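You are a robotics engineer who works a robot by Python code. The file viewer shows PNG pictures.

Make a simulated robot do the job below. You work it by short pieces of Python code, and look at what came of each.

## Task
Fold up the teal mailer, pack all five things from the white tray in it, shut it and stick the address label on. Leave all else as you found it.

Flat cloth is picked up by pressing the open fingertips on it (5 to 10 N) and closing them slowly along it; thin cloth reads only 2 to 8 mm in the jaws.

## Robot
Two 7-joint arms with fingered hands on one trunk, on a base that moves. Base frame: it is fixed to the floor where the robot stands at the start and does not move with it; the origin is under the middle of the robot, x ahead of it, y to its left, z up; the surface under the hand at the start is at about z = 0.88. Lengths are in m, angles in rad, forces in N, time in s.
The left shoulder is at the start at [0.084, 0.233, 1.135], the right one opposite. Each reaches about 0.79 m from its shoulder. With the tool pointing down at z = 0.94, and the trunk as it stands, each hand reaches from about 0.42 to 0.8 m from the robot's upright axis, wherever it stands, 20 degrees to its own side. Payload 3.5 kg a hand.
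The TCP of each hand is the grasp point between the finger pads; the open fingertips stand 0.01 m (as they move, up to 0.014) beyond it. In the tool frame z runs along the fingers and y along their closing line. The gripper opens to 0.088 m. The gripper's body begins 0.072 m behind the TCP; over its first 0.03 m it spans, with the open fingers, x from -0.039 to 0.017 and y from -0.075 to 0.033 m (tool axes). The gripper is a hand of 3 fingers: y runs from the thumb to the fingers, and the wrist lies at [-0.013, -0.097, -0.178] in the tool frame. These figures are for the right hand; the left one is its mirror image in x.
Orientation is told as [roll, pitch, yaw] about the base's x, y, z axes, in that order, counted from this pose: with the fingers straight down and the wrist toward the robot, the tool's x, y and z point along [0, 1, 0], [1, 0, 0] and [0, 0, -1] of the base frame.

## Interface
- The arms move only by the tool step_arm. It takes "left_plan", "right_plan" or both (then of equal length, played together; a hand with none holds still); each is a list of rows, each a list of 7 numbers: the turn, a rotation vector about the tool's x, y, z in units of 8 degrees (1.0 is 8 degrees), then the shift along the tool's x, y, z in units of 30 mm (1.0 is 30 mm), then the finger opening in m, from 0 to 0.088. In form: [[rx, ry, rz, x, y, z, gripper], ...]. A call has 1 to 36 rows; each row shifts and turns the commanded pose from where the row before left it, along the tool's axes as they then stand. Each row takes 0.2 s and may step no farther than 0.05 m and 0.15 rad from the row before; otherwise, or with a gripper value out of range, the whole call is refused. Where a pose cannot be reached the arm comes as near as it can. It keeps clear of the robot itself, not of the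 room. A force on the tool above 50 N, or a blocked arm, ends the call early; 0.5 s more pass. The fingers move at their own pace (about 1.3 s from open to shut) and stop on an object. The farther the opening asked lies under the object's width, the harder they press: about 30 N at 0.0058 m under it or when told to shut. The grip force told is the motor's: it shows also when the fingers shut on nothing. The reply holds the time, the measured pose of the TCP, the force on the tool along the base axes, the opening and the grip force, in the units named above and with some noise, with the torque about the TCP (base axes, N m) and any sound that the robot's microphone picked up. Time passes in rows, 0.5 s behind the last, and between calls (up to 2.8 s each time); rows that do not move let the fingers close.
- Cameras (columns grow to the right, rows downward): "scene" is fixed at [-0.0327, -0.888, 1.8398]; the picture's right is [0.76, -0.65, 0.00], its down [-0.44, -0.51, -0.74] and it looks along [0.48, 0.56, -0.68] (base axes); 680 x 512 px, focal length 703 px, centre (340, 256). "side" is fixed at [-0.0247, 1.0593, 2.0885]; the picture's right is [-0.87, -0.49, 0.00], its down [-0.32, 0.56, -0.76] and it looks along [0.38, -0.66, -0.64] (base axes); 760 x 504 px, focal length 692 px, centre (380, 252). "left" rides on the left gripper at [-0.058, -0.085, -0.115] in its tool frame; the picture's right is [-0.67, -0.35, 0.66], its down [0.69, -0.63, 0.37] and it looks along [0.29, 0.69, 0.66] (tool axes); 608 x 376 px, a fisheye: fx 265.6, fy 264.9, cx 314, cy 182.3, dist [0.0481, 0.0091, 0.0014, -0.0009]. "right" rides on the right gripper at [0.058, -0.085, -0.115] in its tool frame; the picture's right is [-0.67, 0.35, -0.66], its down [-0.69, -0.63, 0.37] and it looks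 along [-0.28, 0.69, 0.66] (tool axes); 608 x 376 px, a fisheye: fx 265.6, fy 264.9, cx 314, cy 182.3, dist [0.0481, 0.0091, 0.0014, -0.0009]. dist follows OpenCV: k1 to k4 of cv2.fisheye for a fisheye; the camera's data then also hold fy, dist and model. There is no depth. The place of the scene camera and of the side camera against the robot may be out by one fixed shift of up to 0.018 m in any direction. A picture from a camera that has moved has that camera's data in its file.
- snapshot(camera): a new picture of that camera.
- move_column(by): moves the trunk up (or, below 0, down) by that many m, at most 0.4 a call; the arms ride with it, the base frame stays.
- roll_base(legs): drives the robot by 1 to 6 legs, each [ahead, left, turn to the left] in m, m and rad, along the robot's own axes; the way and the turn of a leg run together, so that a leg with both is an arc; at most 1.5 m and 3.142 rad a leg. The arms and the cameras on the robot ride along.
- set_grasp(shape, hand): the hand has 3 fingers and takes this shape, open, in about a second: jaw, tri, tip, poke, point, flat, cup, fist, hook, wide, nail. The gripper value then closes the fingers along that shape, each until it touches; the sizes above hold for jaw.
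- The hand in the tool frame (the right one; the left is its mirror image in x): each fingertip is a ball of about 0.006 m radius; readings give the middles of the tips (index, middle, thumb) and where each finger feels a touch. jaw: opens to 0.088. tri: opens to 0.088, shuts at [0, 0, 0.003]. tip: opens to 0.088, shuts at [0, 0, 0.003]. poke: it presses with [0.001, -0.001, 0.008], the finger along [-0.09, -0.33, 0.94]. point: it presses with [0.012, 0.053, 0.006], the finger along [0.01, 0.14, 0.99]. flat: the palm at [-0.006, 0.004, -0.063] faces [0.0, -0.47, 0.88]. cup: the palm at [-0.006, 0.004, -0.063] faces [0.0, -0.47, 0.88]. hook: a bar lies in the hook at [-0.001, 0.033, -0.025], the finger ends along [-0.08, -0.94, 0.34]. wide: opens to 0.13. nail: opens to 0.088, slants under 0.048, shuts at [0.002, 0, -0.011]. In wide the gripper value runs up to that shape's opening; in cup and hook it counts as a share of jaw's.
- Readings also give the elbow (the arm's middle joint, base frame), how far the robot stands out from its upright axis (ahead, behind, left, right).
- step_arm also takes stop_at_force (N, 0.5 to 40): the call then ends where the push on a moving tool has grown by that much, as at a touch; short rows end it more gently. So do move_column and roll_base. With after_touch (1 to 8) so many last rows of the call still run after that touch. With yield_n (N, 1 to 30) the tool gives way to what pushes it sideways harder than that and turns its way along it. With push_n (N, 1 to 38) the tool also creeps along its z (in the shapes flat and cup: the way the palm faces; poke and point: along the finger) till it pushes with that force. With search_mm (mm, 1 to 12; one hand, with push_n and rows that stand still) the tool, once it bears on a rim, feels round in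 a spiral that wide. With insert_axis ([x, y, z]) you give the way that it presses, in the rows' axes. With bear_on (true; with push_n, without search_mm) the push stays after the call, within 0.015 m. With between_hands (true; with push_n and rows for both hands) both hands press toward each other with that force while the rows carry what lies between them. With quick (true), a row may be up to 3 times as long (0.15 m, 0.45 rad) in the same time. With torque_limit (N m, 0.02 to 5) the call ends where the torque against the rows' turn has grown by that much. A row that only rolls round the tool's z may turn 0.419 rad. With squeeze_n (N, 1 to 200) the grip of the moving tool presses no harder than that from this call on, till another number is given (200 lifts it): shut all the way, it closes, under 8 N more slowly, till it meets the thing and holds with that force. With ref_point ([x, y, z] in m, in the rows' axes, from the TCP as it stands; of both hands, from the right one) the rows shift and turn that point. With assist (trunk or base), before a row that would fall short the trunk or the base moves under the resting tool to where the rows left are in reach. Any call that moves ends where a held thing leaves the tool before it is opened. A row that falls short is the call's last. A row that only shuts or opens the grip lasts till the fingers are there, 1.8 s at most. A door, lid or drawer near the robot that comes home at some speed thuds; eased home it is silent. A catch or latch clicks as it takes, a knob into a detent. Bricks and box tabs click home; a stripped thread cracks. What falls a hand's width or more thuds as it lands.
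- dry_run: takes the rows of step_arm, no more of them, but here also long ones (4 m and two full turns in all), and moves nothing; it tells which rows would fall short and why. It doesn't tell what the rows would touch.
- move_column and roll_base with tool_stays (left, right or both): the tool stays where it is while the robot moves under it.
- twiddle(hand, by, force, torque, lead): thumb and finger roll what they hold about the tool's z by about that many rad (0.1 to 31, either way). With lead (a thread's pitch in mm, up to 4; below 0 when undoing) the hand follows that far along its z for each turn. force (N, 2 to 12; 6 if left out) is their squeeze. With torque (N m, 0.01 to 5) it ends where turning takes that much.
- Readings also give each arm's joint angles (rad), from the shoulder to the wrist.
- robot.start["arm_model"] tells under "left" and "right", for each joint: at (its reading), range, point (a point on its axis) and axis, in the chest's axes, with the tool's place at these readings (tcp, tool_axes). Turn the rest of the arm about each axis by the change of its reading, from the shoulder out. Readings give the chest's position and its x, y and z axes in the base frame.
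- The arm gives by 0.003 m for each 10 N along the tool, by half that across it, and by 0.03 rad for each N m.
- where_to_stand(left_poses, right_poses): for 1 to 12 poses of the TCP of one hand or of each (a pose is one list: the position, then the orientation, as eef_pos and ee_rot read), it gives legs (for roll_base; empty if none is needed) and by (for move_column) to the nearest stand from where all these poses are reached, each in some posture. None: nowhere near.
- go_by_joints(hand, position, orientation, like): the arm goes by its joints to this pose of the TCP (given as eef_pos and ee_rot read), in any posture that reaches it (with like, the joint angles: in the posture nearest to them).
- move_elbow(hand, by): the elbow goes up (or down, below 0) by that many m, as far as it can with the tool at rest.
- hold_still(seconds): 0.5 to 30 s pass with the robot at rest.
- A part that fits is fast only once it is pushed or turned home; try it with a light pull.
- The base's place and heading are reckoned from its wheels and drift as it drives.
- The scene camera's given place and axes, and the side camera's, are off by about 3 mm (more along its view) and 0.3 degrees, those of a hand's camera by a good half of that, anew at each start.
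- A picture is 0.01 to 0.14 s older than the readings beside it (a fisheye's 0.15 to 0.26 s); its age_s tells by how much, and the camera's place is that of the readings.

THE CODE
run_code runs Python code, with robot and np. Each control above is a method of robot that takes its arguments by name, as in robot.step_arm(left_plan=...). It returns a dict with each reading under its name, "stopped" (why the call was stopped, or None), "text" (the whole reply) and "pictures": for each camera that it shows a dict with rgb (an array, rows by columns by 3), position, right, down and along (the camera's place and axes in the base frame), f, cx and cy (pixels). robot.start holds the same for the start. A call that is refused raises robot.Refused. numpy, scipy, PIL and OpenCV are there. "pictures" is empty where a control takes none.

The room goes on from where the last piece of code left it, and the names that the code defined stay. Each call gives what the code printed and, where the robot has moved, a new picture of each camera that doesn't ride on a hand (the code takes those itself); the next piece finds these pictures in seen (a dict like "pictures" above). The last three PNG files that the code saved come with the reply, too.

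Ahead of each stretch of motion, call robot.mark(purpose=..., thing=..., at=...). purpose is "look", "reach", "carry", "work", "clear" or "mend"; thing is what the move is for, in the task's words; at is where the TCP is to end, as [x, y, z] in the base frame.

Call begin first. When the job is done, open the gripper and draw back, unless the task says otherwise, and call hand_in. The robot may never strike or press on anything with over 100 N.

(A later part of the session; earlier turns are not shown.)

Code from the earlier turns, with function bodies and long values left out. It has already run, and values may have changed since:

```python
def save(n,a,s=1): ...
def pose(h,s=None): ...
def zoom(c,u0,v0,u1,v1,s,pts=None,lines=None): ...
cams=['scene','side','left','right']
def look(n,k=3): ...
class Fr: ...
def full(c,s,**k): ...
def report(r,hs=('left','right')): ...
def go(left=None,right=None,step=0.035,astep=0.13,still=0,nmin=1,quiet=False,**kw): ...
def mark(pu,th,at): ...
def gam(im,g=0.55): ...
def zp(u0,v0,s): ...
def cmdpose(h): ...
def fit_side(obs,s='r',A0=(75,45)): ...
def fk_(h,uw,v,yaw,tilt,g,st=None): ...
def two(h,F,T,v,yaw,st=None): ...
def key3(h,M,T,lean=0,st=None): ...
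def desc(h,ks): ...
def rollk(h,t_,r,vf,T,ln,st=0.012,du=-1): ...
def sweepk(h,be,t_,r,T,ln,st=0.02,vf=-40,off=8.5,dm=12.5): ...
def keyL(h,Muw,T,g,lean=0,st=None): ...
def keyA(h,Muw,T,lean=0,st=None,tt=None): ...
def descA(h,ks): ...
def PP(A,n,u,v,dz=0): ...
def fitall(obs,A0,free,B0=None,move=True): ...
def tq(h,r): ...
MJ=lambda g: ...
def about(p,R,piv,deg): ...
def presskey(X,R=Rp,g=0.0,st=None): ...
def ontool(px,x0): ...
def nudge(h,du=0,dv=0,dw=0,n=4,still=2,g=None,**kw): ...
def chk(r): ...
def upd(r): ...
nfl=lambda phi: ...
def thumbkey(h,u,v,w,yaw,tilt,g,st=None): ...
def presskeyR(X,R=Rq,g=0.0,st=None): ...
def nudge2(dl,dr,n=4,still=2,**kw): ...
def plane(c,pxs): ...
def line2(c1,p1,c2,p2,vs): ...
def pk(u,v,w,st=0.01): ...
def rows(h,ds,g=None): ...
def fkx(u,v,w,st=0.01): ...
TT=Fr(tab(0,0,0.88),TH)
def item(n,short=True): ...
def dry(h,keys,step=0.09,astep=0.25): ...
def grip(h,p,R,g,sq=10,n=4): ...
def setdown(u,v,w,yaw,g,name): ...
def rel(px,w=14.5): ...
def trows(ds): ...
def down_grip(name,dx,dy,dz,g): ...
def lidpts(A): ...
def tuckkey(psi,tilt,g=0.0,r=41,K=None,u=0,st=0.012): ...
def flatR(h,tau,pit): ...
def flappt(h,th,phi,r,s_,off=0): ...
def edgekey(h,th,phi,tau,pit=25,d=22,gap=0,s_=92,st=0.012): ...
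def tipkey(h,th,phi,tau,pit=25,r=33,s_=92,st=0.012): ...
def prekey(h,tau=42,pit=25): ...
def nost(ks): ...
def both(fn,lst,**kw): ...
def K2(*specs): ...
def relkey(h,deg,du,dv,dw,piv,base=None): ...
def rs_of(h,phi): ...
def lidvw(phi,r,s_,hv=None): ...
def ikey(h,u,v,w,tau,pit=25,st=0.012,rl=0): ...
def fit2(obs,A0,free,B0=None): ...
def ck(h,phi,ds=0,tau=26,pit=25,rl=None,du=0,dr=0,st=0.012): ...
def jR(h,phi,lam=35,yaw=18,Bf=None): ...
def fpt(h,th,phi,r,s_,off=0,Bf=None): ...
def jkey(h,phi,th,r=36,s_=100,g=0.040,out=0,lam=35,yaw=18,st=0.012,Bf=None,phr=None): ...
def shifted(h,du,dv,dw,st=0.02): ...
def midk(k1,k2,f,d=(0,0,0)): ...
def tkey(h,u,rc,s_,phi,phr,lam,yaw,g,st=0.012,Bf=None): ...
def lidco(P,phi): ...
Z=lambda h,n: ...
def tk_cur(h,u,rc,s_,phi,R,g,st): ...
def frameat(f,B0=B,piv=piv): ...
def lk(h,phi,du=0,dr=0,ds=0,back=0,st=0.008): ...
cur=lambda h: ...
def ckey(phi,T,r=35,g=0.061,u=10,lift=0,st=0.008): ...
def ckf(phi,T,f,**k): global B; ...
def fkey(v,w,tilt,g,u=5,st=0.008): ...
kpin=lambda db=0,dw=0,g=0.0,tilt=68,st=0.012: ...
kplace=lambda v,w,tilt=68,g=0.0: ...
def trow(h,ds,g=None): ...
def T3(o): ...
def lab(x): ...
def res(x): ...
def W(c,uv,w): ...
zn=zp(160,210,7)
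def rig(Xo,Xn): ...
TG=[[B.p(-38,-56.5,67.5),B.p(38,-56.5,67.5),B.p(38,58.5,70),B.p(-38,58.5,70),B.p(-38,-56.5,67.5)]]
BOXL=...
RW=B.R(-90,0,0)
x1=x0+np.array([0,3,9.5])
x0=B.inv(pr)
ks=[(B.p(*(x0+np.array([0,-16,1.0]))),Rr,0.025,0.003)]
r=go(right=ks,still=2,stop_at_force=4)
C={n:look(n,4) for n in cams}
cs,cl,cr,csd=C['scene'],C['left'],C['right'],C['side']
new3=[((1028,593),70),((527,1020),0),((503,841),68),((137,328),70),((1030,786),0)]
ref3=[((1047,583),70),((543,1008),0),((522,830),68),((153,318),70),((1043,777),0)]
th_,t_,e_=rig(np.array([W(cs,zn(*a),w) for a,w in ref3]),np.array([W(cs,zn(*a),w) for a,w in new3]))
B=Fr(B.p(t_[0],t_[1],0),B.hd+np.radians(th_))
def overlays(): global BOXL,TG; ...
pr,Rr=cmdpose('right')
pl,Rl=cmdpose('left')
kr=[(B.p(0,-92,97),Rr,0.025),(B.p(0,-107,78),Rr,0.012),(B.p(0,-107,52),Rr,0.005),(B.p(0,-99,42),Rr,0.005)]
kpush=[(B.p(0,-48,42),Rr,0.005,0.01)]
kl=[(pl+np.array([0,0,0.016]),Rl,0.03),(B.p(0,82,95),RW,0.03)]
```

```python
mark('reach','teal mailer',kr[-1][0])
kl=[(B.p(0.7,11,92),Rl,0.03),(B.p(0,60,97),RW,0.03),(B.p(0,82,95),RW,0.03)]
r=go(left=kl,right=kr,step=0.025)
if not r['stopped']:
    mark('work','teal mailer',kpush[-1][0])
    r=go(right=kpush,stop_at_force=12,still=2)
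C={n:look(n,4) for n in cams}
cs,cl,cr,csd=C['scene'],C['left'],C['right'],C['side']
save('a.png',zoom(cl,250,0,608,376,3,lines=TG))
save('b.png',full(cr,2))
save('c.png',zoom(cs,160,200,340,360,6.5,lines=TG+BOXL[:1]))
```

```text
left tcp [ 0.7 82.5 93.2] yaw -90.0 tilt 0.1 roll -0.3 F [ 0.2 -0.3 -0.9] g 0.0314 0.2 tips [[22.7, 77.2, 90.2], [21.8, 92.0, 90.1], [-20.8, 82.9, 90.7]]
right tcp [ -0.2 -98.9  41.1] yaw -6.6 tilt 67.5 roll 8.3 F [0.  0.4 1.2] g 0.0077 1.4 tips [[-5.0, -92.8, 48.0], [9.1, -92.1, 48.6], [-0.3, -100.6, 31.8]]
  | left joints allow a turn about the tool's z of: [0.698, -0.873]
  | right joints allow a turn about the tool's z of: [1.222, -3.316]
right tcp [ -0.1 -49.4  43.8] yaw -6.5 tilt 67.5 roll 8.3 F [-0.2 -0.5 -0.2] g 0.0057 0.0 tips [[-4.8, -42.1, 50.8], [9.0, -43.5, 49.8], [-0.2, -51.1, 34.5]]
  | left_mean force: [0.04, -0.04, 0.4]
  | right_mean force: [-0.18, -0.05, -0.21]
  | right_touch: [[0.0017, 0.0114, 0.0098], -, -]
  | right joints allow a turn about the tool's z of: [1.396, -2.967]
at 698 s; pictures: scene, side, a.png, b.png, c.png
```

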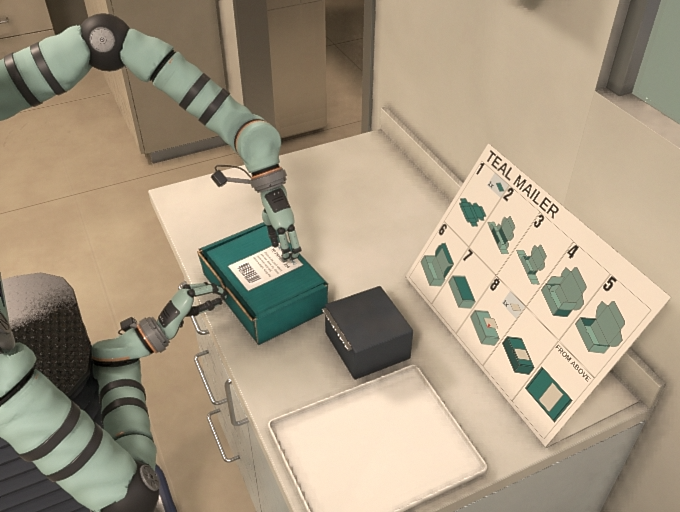

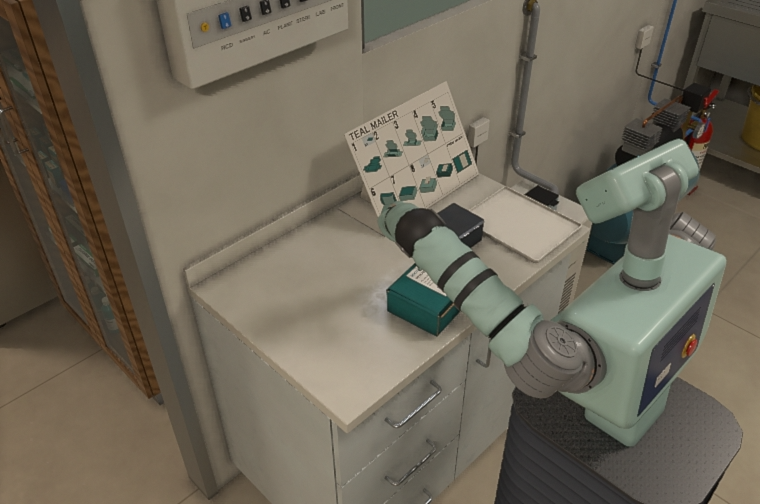

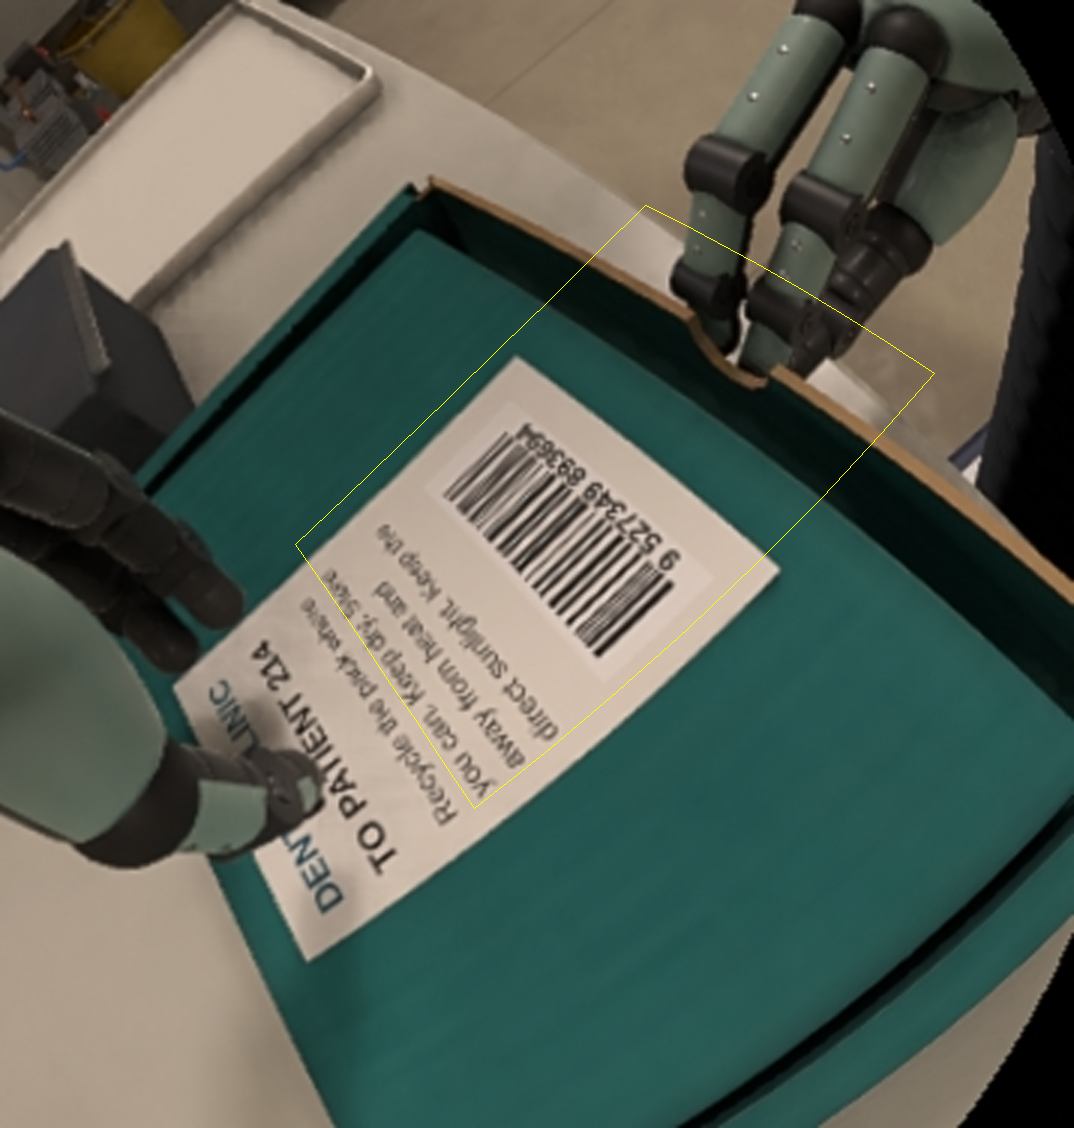

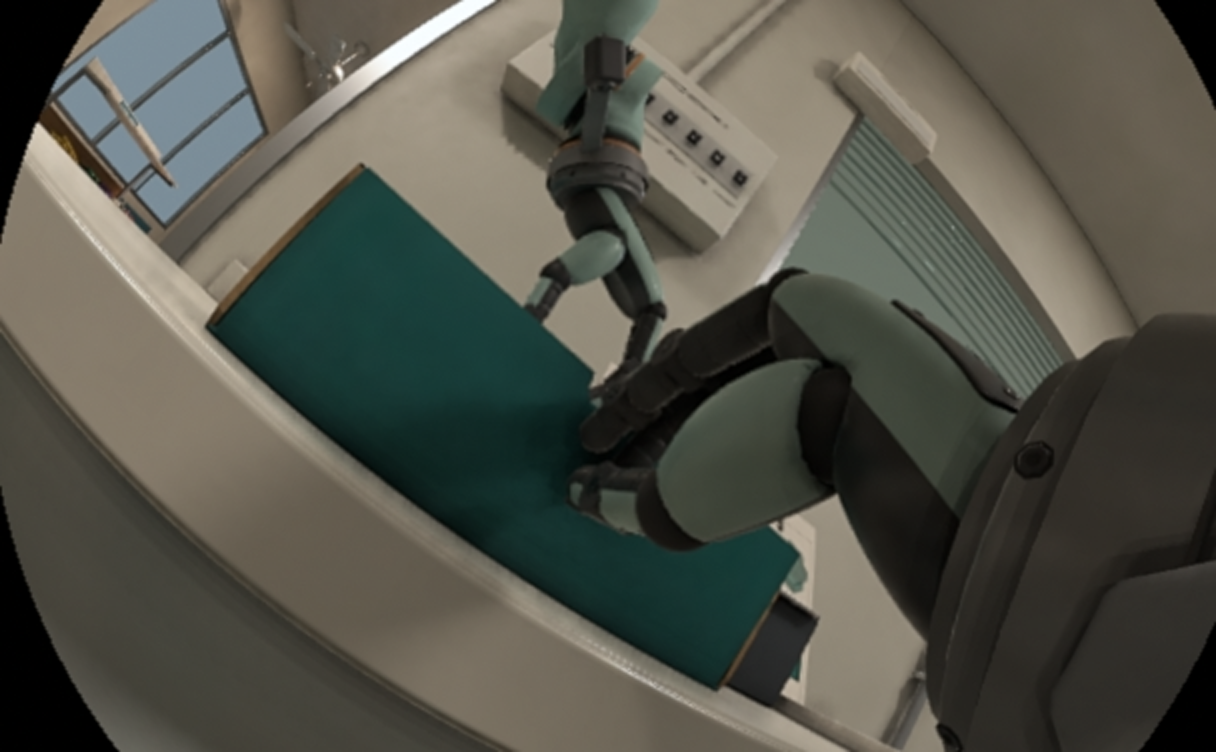

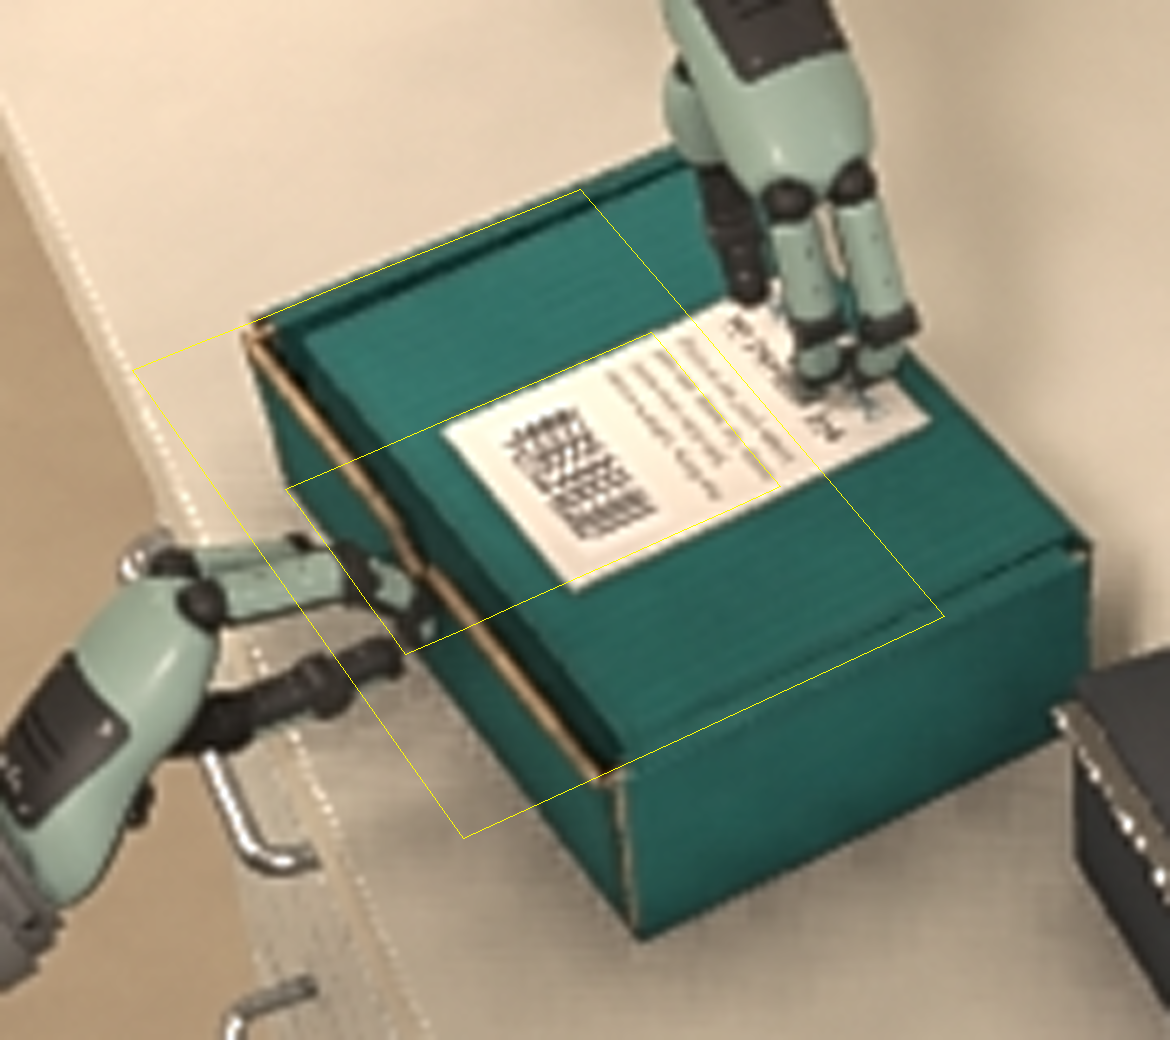

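```python
zq=zp(160,200,6.5)
new4=[((1090,541),70),((640,940),0),((622,772),68),((250,322),70)]
ref4=[((1028,593),70),((527,1020),0),((503,841),68),((137,328),70)]
th_,t_,e_=rig(np.array([W(cs,zn(*a),w) for a,w in ref4]),np.array([W(cs,zq(*a),w) for a,w in new4])); print(th_,t_,e_.round(1))
B=Fr(B.p(t_[0],t_[1],0),B.hd+np.radians(th_)); overlays()
zl3=zp(250,0,3)
print('label left cam',[W(cl,zl3(*xy),w).round(1) for xy,w in (((308,961),70),((172,688),70),((516,355),67),((780,570),67))])
print('label scene',[W(cs,zq(*xy),w).round(1) for xy,w in (((932,419),70),((575,592),67),((442,433),67))])
print('lid front',[W(cs,zq(*xy),66).round(1) for xy in ((305,338),(620,745))],[W(cl,zl3(*xy),66).round(1) for xy in ((415,230),(800,480),(1070,722))])
print('front wall top',[W(cs,zq(*xy),67).round(1) for xy in ((247,335),(598,780))],[W(cl,zl3(*xy),67).round(1) for xy in ((430,178),(690,315),(775,370),(1070,590))])
print(B.inv(pose('left')[0]),B.inv(pose('right')[0]),TT.inv(B.p(0,0,0)),[TT.inv(B.p(u_,v_,0)).round(0) for u_,v_ in ((-106,-73),(106,-73),(106,72))])
save('a.png',zoom(cl,250,0,608,376,3,lines=TG+BOXL[:1]))
save('c.png',zoom(cs,160,200,340,360,6.5,lines=TG+BOXL))
RW=B.R(-90,0,0)
print(dry('left',[(B.p(0,45,84),RW,0.03),(B.p(0,45,76),RW,0.03),(B.p(0,-46,73),RW,0.03)]))
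```

```text
1.9135218023603686 [-2.6716 41.8774] [[-0.7 -0.5]
 [ 0.2 -0.1]
 [ 0.9  0.1]
 [-0.4  0.5]]
label left cam [array([-38.8,  62.3,  70. ]), array([36.4, 61.9, 70. ]), array([ 35.4, -51.5,  67. ]), array([-40.5, -50.1,  67. ])]
label scene [array([42.2, 64.6, 70. ]), array([ 42.2, -50.6,  67. ]), array([-34.3, -50.4,  67. ])]
lid front [array([-93.3, -63.6,  66. ]), array([ 97.6, -68.3,  66. ])] [array([ 92.8, -65.6,  66. ]), array([-31.7, -65.4,  66. ]), array([-92.2, -64.2,  66. ])]
front wall top [array([-102.9,  -77.1,   67. ]), array([106. , -79.5,  67. ])] [array([102.8, -81.6,  67. ]), array([  8.8, -80.7,  67. ]), array([-13.8, -80.2,  67. ]), array([-79.3, -79.8,  67. ])]
[ 4.9273 40.5505 92.7   ] [ -0.4684 -91.3526  43.8   ] [407.0519 121.6893   0.    ] [array([314.,  32.,   0.]), array([524.,  67.,   0.]), array([500., 210.,   0.])]
every row is in reach
at 698 s; pictures: scene, side, a.png, c.png
```

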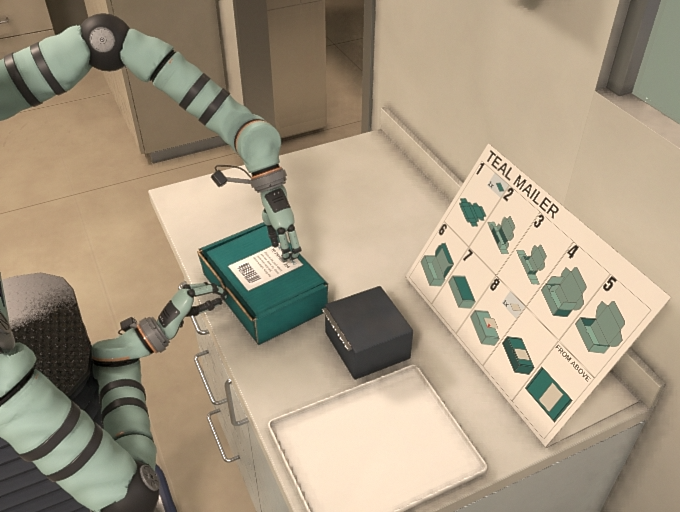

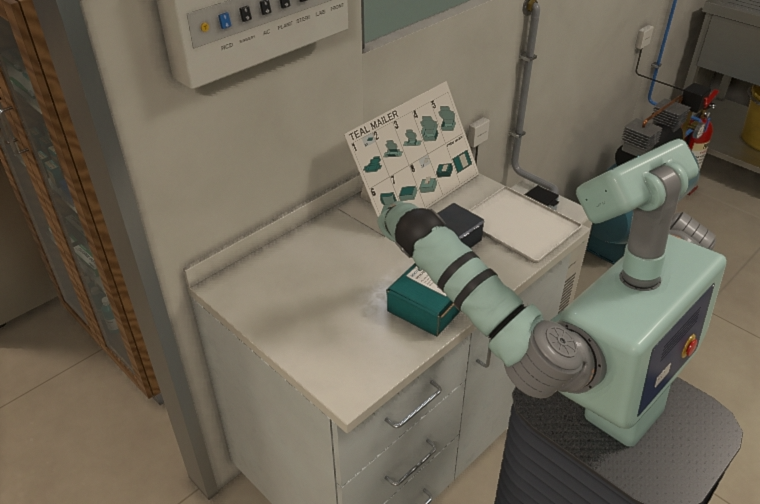

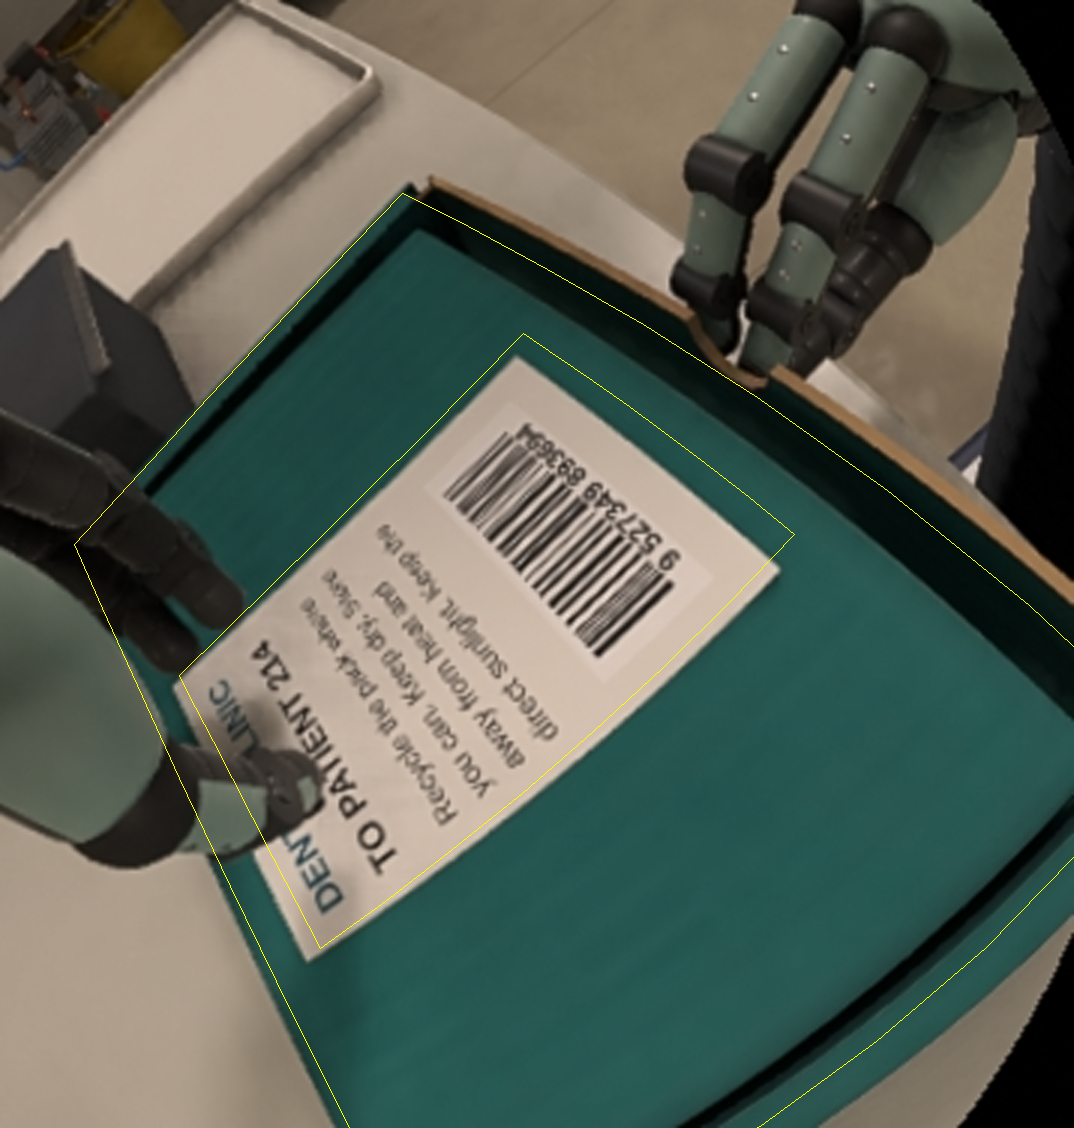

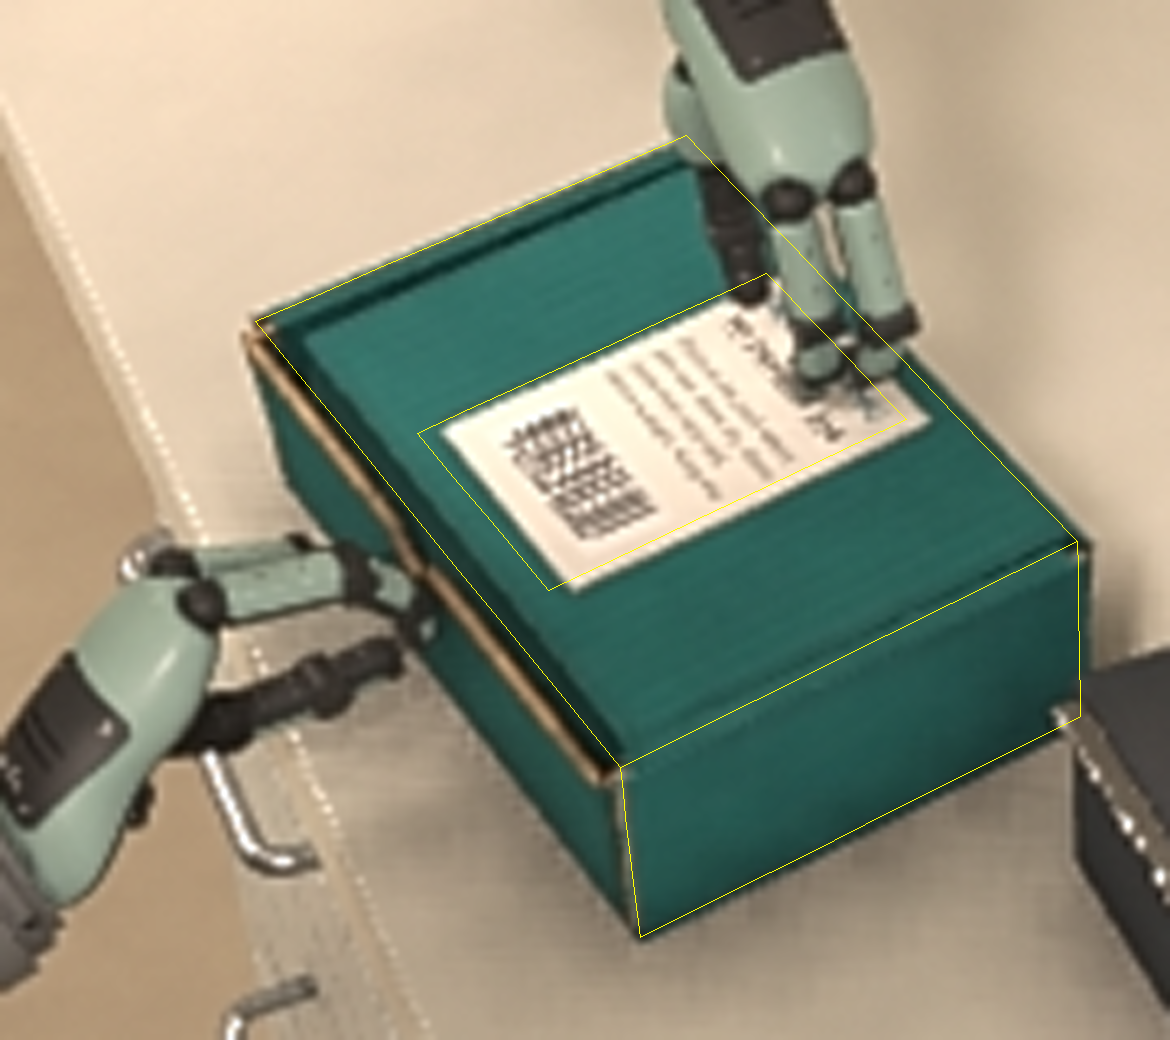

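```python
mark('work','address label',B.p(0,-41,75))
r=go(left=[(B.p(0,47,85),RW,0.03,0.008),(B.p(0,47,74),RW,0.03,0.004)],stop_at_force=4,quiet=True)
print(r['stopped'],B.inv(pose('left')[0]))
pl_=Z('left',4)+rows('left',[(0,-7,0)]*6,0.03)
r=upd(robot.step_arm(left_plan=pl_,push_n=13))
report(r)
C={n:look(n,4) for n in cams}
cs,cl,cr,csd=C['scene'],C['left'],C['right'],C['side']
save('a.png',zoom(cl,250,0,608,376,3,lines=TG+BOXL[:1]))
save('c.png',zoom(cs,160,200,340,360,6.5,lines=TG+BOXL))
```

```text
stopped in row 6 (left hand): the force on the tool changed by as much as was asked; the commanded pose now lies on the row's line, as far along as the tool got [-1.485  46.9264 77.7   ]
left tcp [-0.7  6.1 75.7] yaw -90.3 tilt 0.2 roll 0.6 F [1.4 2.6 9.4] g 0.0313 0.0 tips [[21.3, 0.7, 72.7], [20.5, 15.5, 72.8], [-22.0, 5.1, 73.7]]
right tcp [ -0.5 -91.5  43.9] yaw -8.5 tilt 67.6 roll 8.2 F [-0.   0.1  0.1] g 0.007 0.0 tips [[-5.2, -85.0, 49.8], [8.9, -85.8, 49.9], [-0.6, -93.1, 34.6]]
  | left_touch: [-, [0.0102, 0.0197, 0.0102], [-0.0049, -0.0239, 0.0105]]
  | left joints allow a turn about the tool's z of: [1.222, -0.873]
at 702 s; pictures: scene, side, a.png, c.png
```

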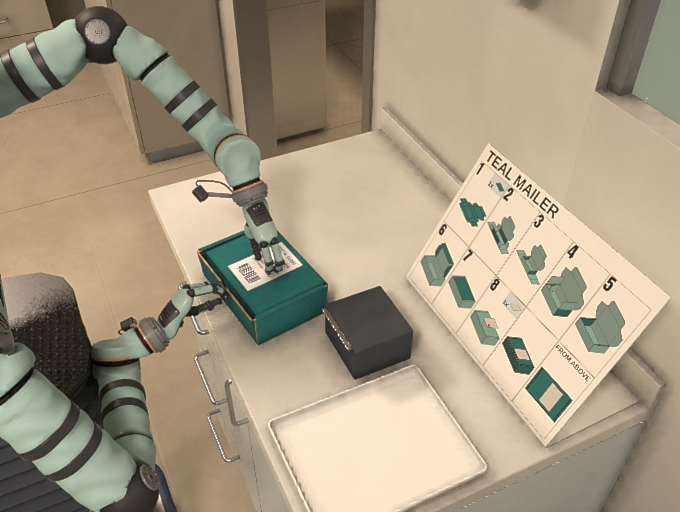

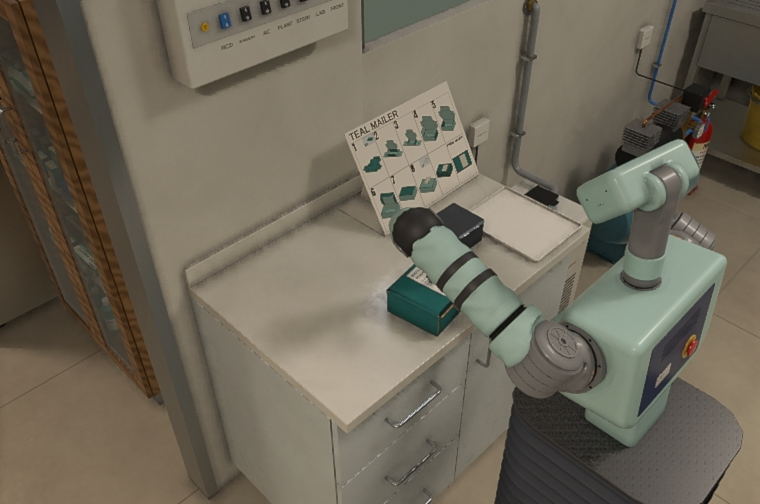

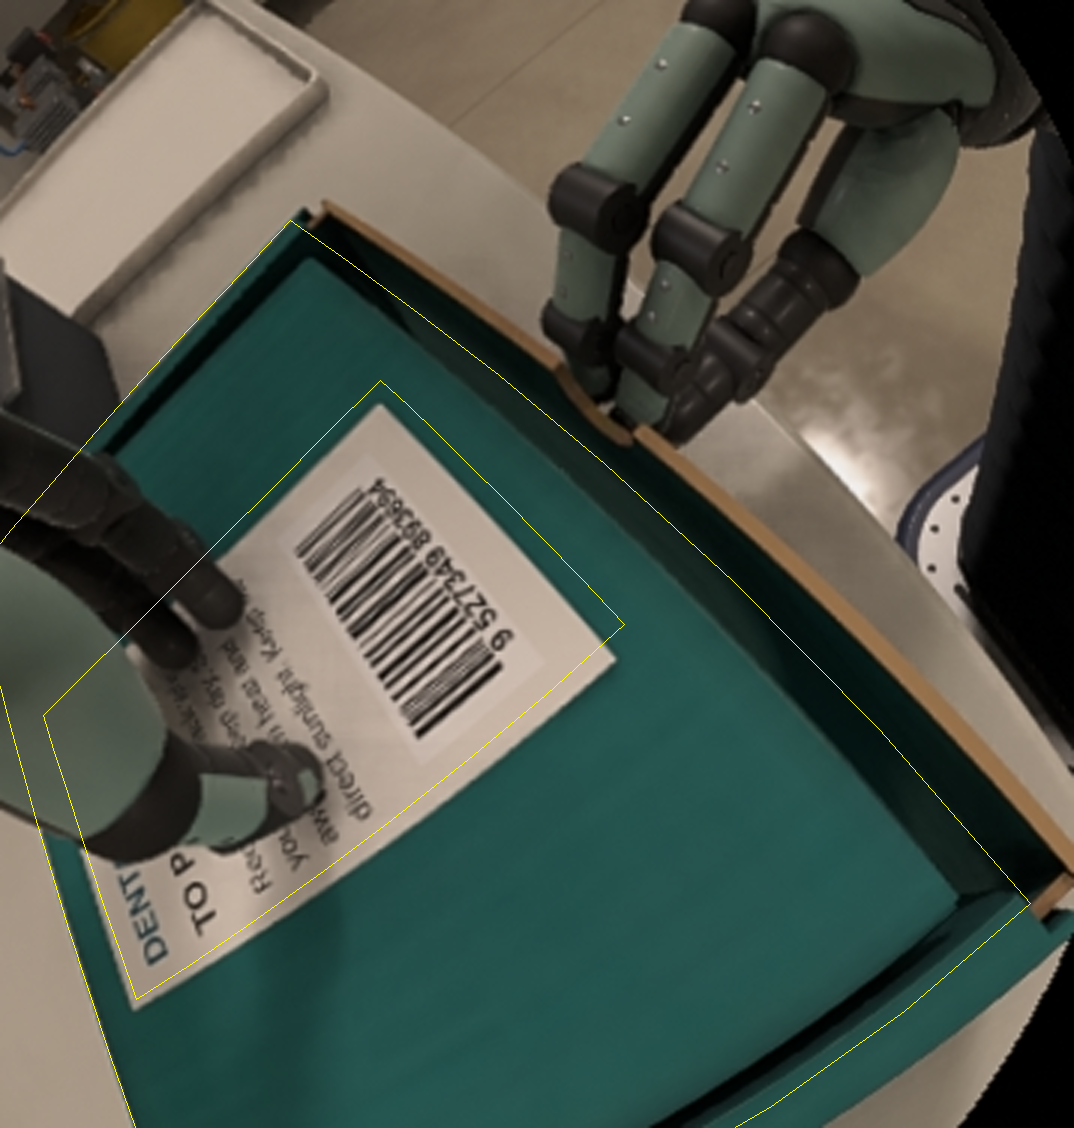

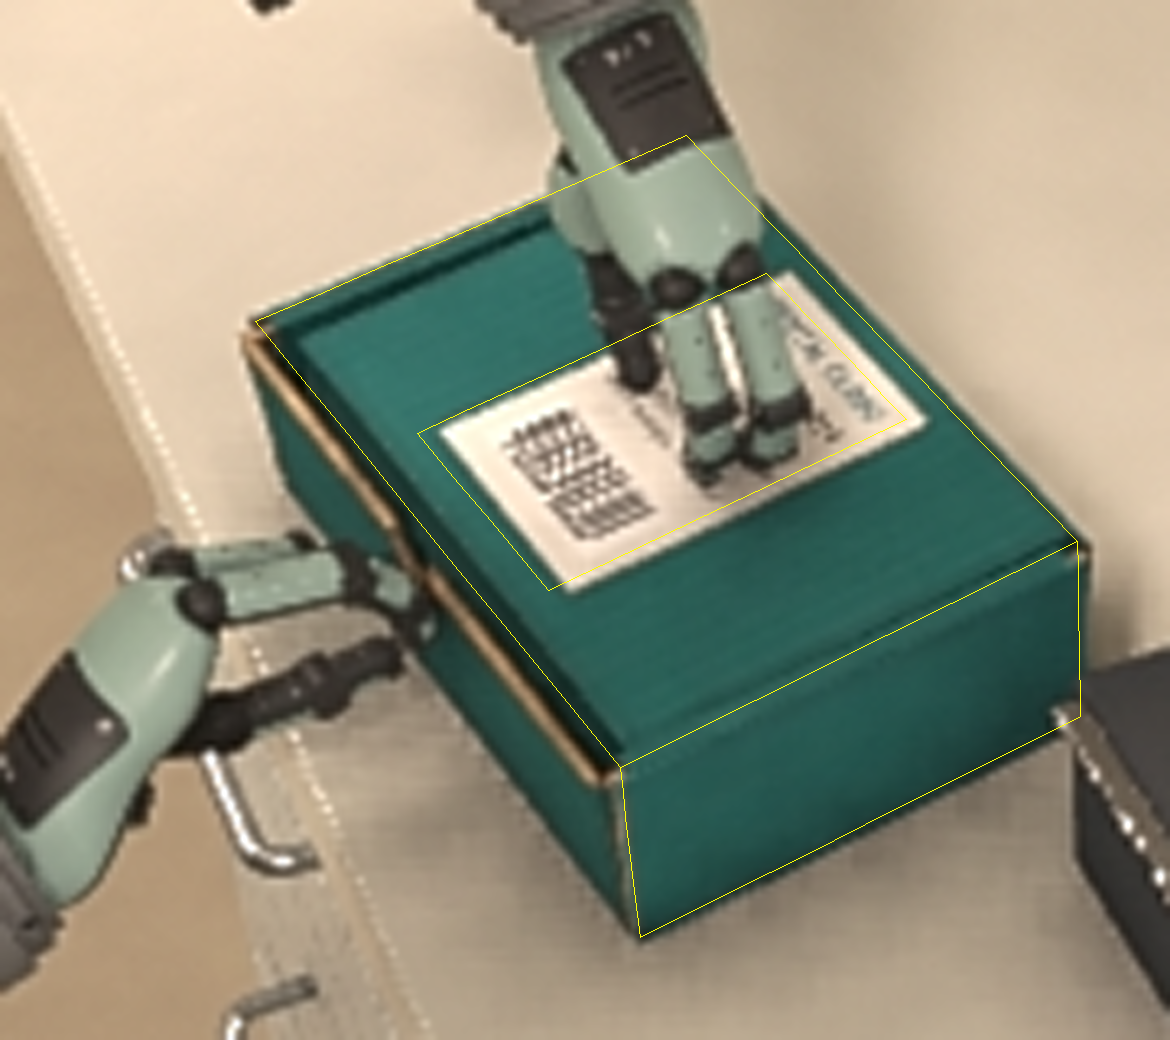

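```python
pl_=Z('left',1)+rows('left',[(0,-6.7,0)]*7,0.03)+Z('left',3)
r=upd(robot.step_arm(left_plan=pl_,push_n=14,bear_on=True))
report(r)
C={n:look(n,4) for n in cams}
cs,cl,cr,csd=C['scene'],C['left'],C['right'],C['side']
save('a.png',zoom(cl,200,0,608,376,2.8,lines=TG+BOXL[:1]))
save('b.png',full(cr,2))
save('c.png',zoom(cs,160,200,340,360,6.5,lines=TG+BOXL))
```

```text
left tcp [ -1.2 -40.1  75.3] yaw -90.3 tilt 0.1 roll 0.6 F [-0.8  4.2 14.3] g 0.0305 0.0 tips [[20.7, -45.5, 72.3], [19.9, -30.7, 72.3], [-22.8, -39.6, 71.7]]
right tcp [ -0.7 -91.7  44.1] yaw -8.5 tilt 67.6 roll 8.2 F [ 0.8 -0.1 -0.7] g 0.0072 0.0 tips [[-4.9, -85.4, 51.1], [8.6, -86.0, 50.1], [-0.9, -93.3, 34.8]]
  | left_mean force: [3.58, -0.25, 12.86]
  | left_still pressing with: 14
  | left_touch: [-, [0.0111, 0.0187, 0.0098], [-0.0027, -0.0246, 0.0103]]
  | right_mean force: [-0.13, 0.31, -0.11]
  | left joints allow a turn about the tool's z of: [2.269, -1.047]
at 705 s; pictures: scene, side, a.png, b.png, c.png
```

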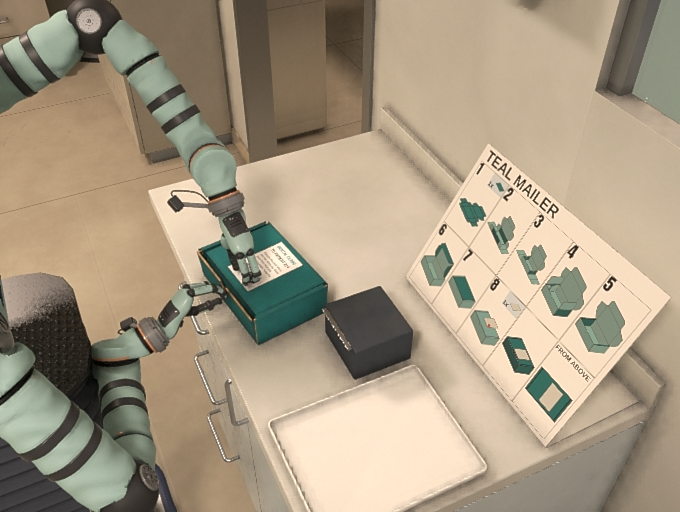

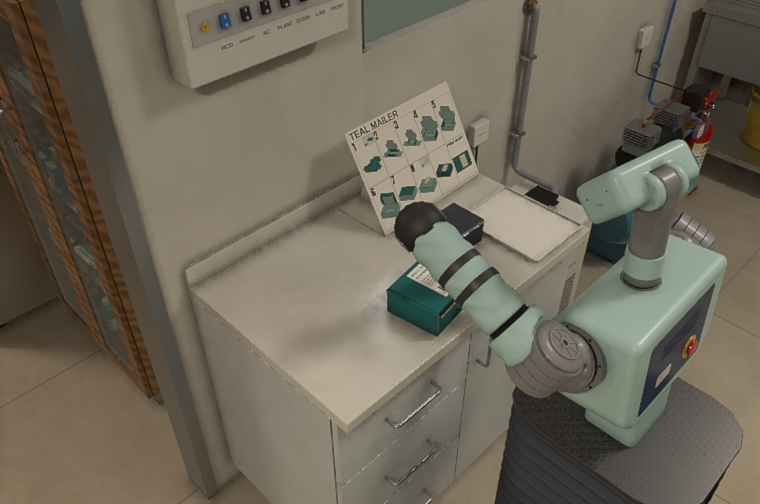

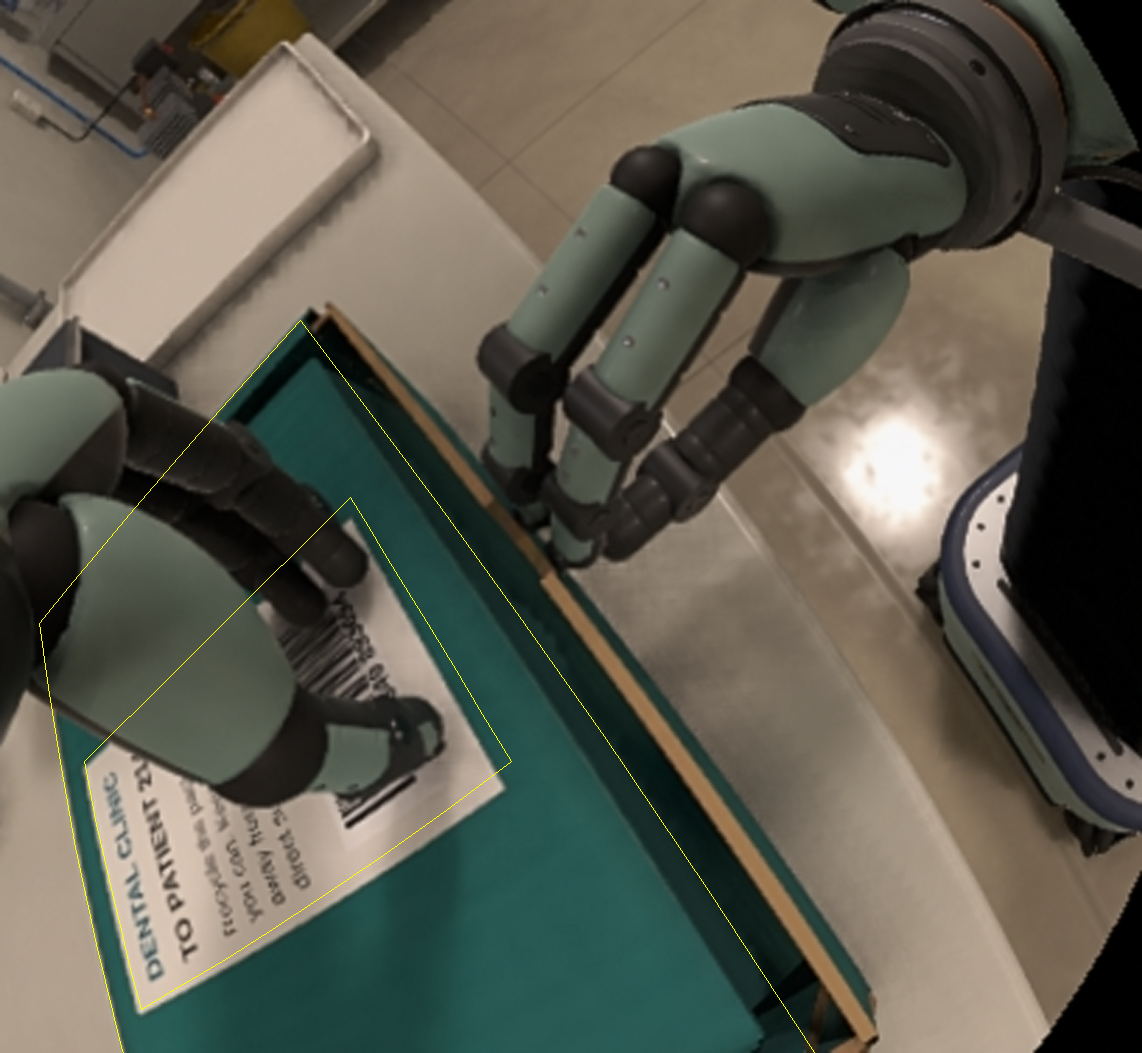

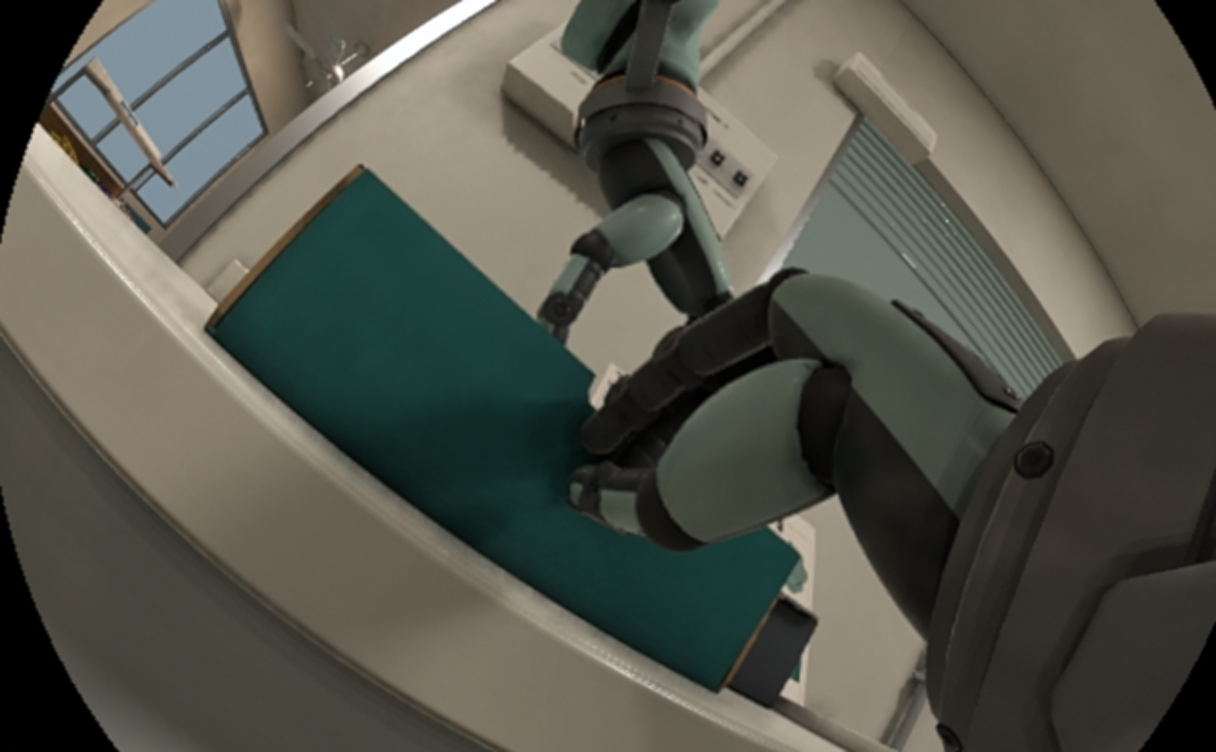

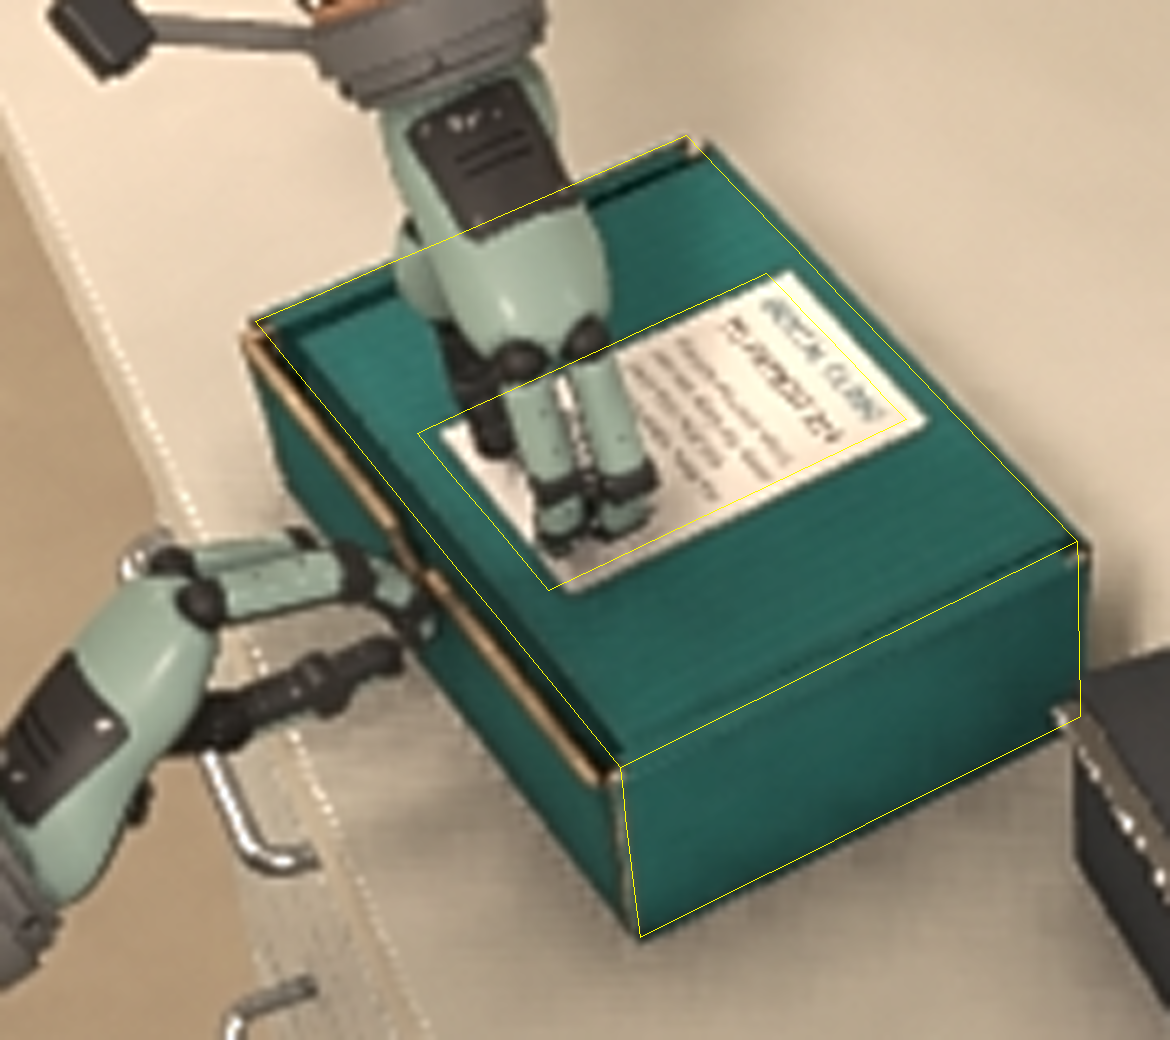

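```python
pr,Rr=cmdpose('right'); x0=B.inv(pr); print(x0)
tgt_=B.p(*(x0+np.array([0,10,2.0])))
mark('work','teal mailer',tgt_)
Cb=C
r=go(right=[(tgt_,Rr,0.005,0.002)],stop_at_force=7,still=2)
report(r,['left'])
C={n:look(n,4) for n in cams}
cs,cl,cr,csd=C['scene'],C['left'],C['right'],C['side']
save('a.png',zoom(cl,200,0,608,376,2.8,lines=TG+BOXL[:1]))
save('b.png',full(cr,2))
save('c.png',zoom(cs,160,200,340,360,6.5,lines=TG+BOXL))
```

```text
[ -0.7302 -91.6864  44.1   ]
STOPPED: stopped in row 9 (right hand): the force on the tool changed by as much as was asked; the commanded pose now lies on the row's line, as far along as the tool got
right tcp [  1.9 -85.4  44.1] yaw -8.3 tilt 67.6 roll 8.2 F [ 0.2 -4.  -0.2] g 0.0067 0.1 tips [[-2.2, -79.1, 51.1], [12.2, -77.9, 51.4], [1.8, -87.1, 34.8]]
  | left_mean force: [3.43, -0.46, 14.8]
  | left_still pressing with: 14
  | left_touch: [-, [0.011, 0.0188, 0.0102], [-0.0038, -0.0252, 0.0099]]
  | right_mean force: [-6.27, 2.4, -1.05]
  | right_touch: [[0.0063, 0.0102, 0.0101], [-0.0093, 0.0124, 0.0098], -]
  | right joints allow a turn about the tool's z of: [1.396, -2.967]
  | stopped in row 9 (right hand): the force on the tool changed by as much as was asked; the commanded pose now lies on the row's line, as far along as the tool got
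STOPPED: stopped in row 9 (right hand): the force on the tool changed by as much as was asked; the commanded pose now lies on the row's line, as far along as the tool got
left tcp [ -0.8 -40.9  75. ] yaw -90.1 tilt 0.3 roll 0.5 F [-1.5  3.5 16.5] g 0.0306 0.1 tips [[21.2, -46.2, 72.1], [20.3, -31.4, 72.1], [-23.0, -41.3, 73.1]]
  | left_mean force: [3.43, -0.46, 14.8]
  | left_still pressing with: 14
  | left_touch: [-, [0.011, 0.0188, 0.0102], [-0.0038, -0.0252, 0.0099]]
  | right_mean force: [-6.27, 2.4, -1.05]
  | right_touch: [[0.0063, 0.0102, 0.0101], [-0.0093, 0.0124, 0.0098], -]
  | right joints allow a turn about the tool's z of: [1.396, -2.967]
  | stopped in row 9 (right hand): the force on the tool changed by as much as was asked; the commanded pose now lies on the row's line, as far along as the tool got
at 707 s; pictures: scene, side, a.png, b.png, c.png
```

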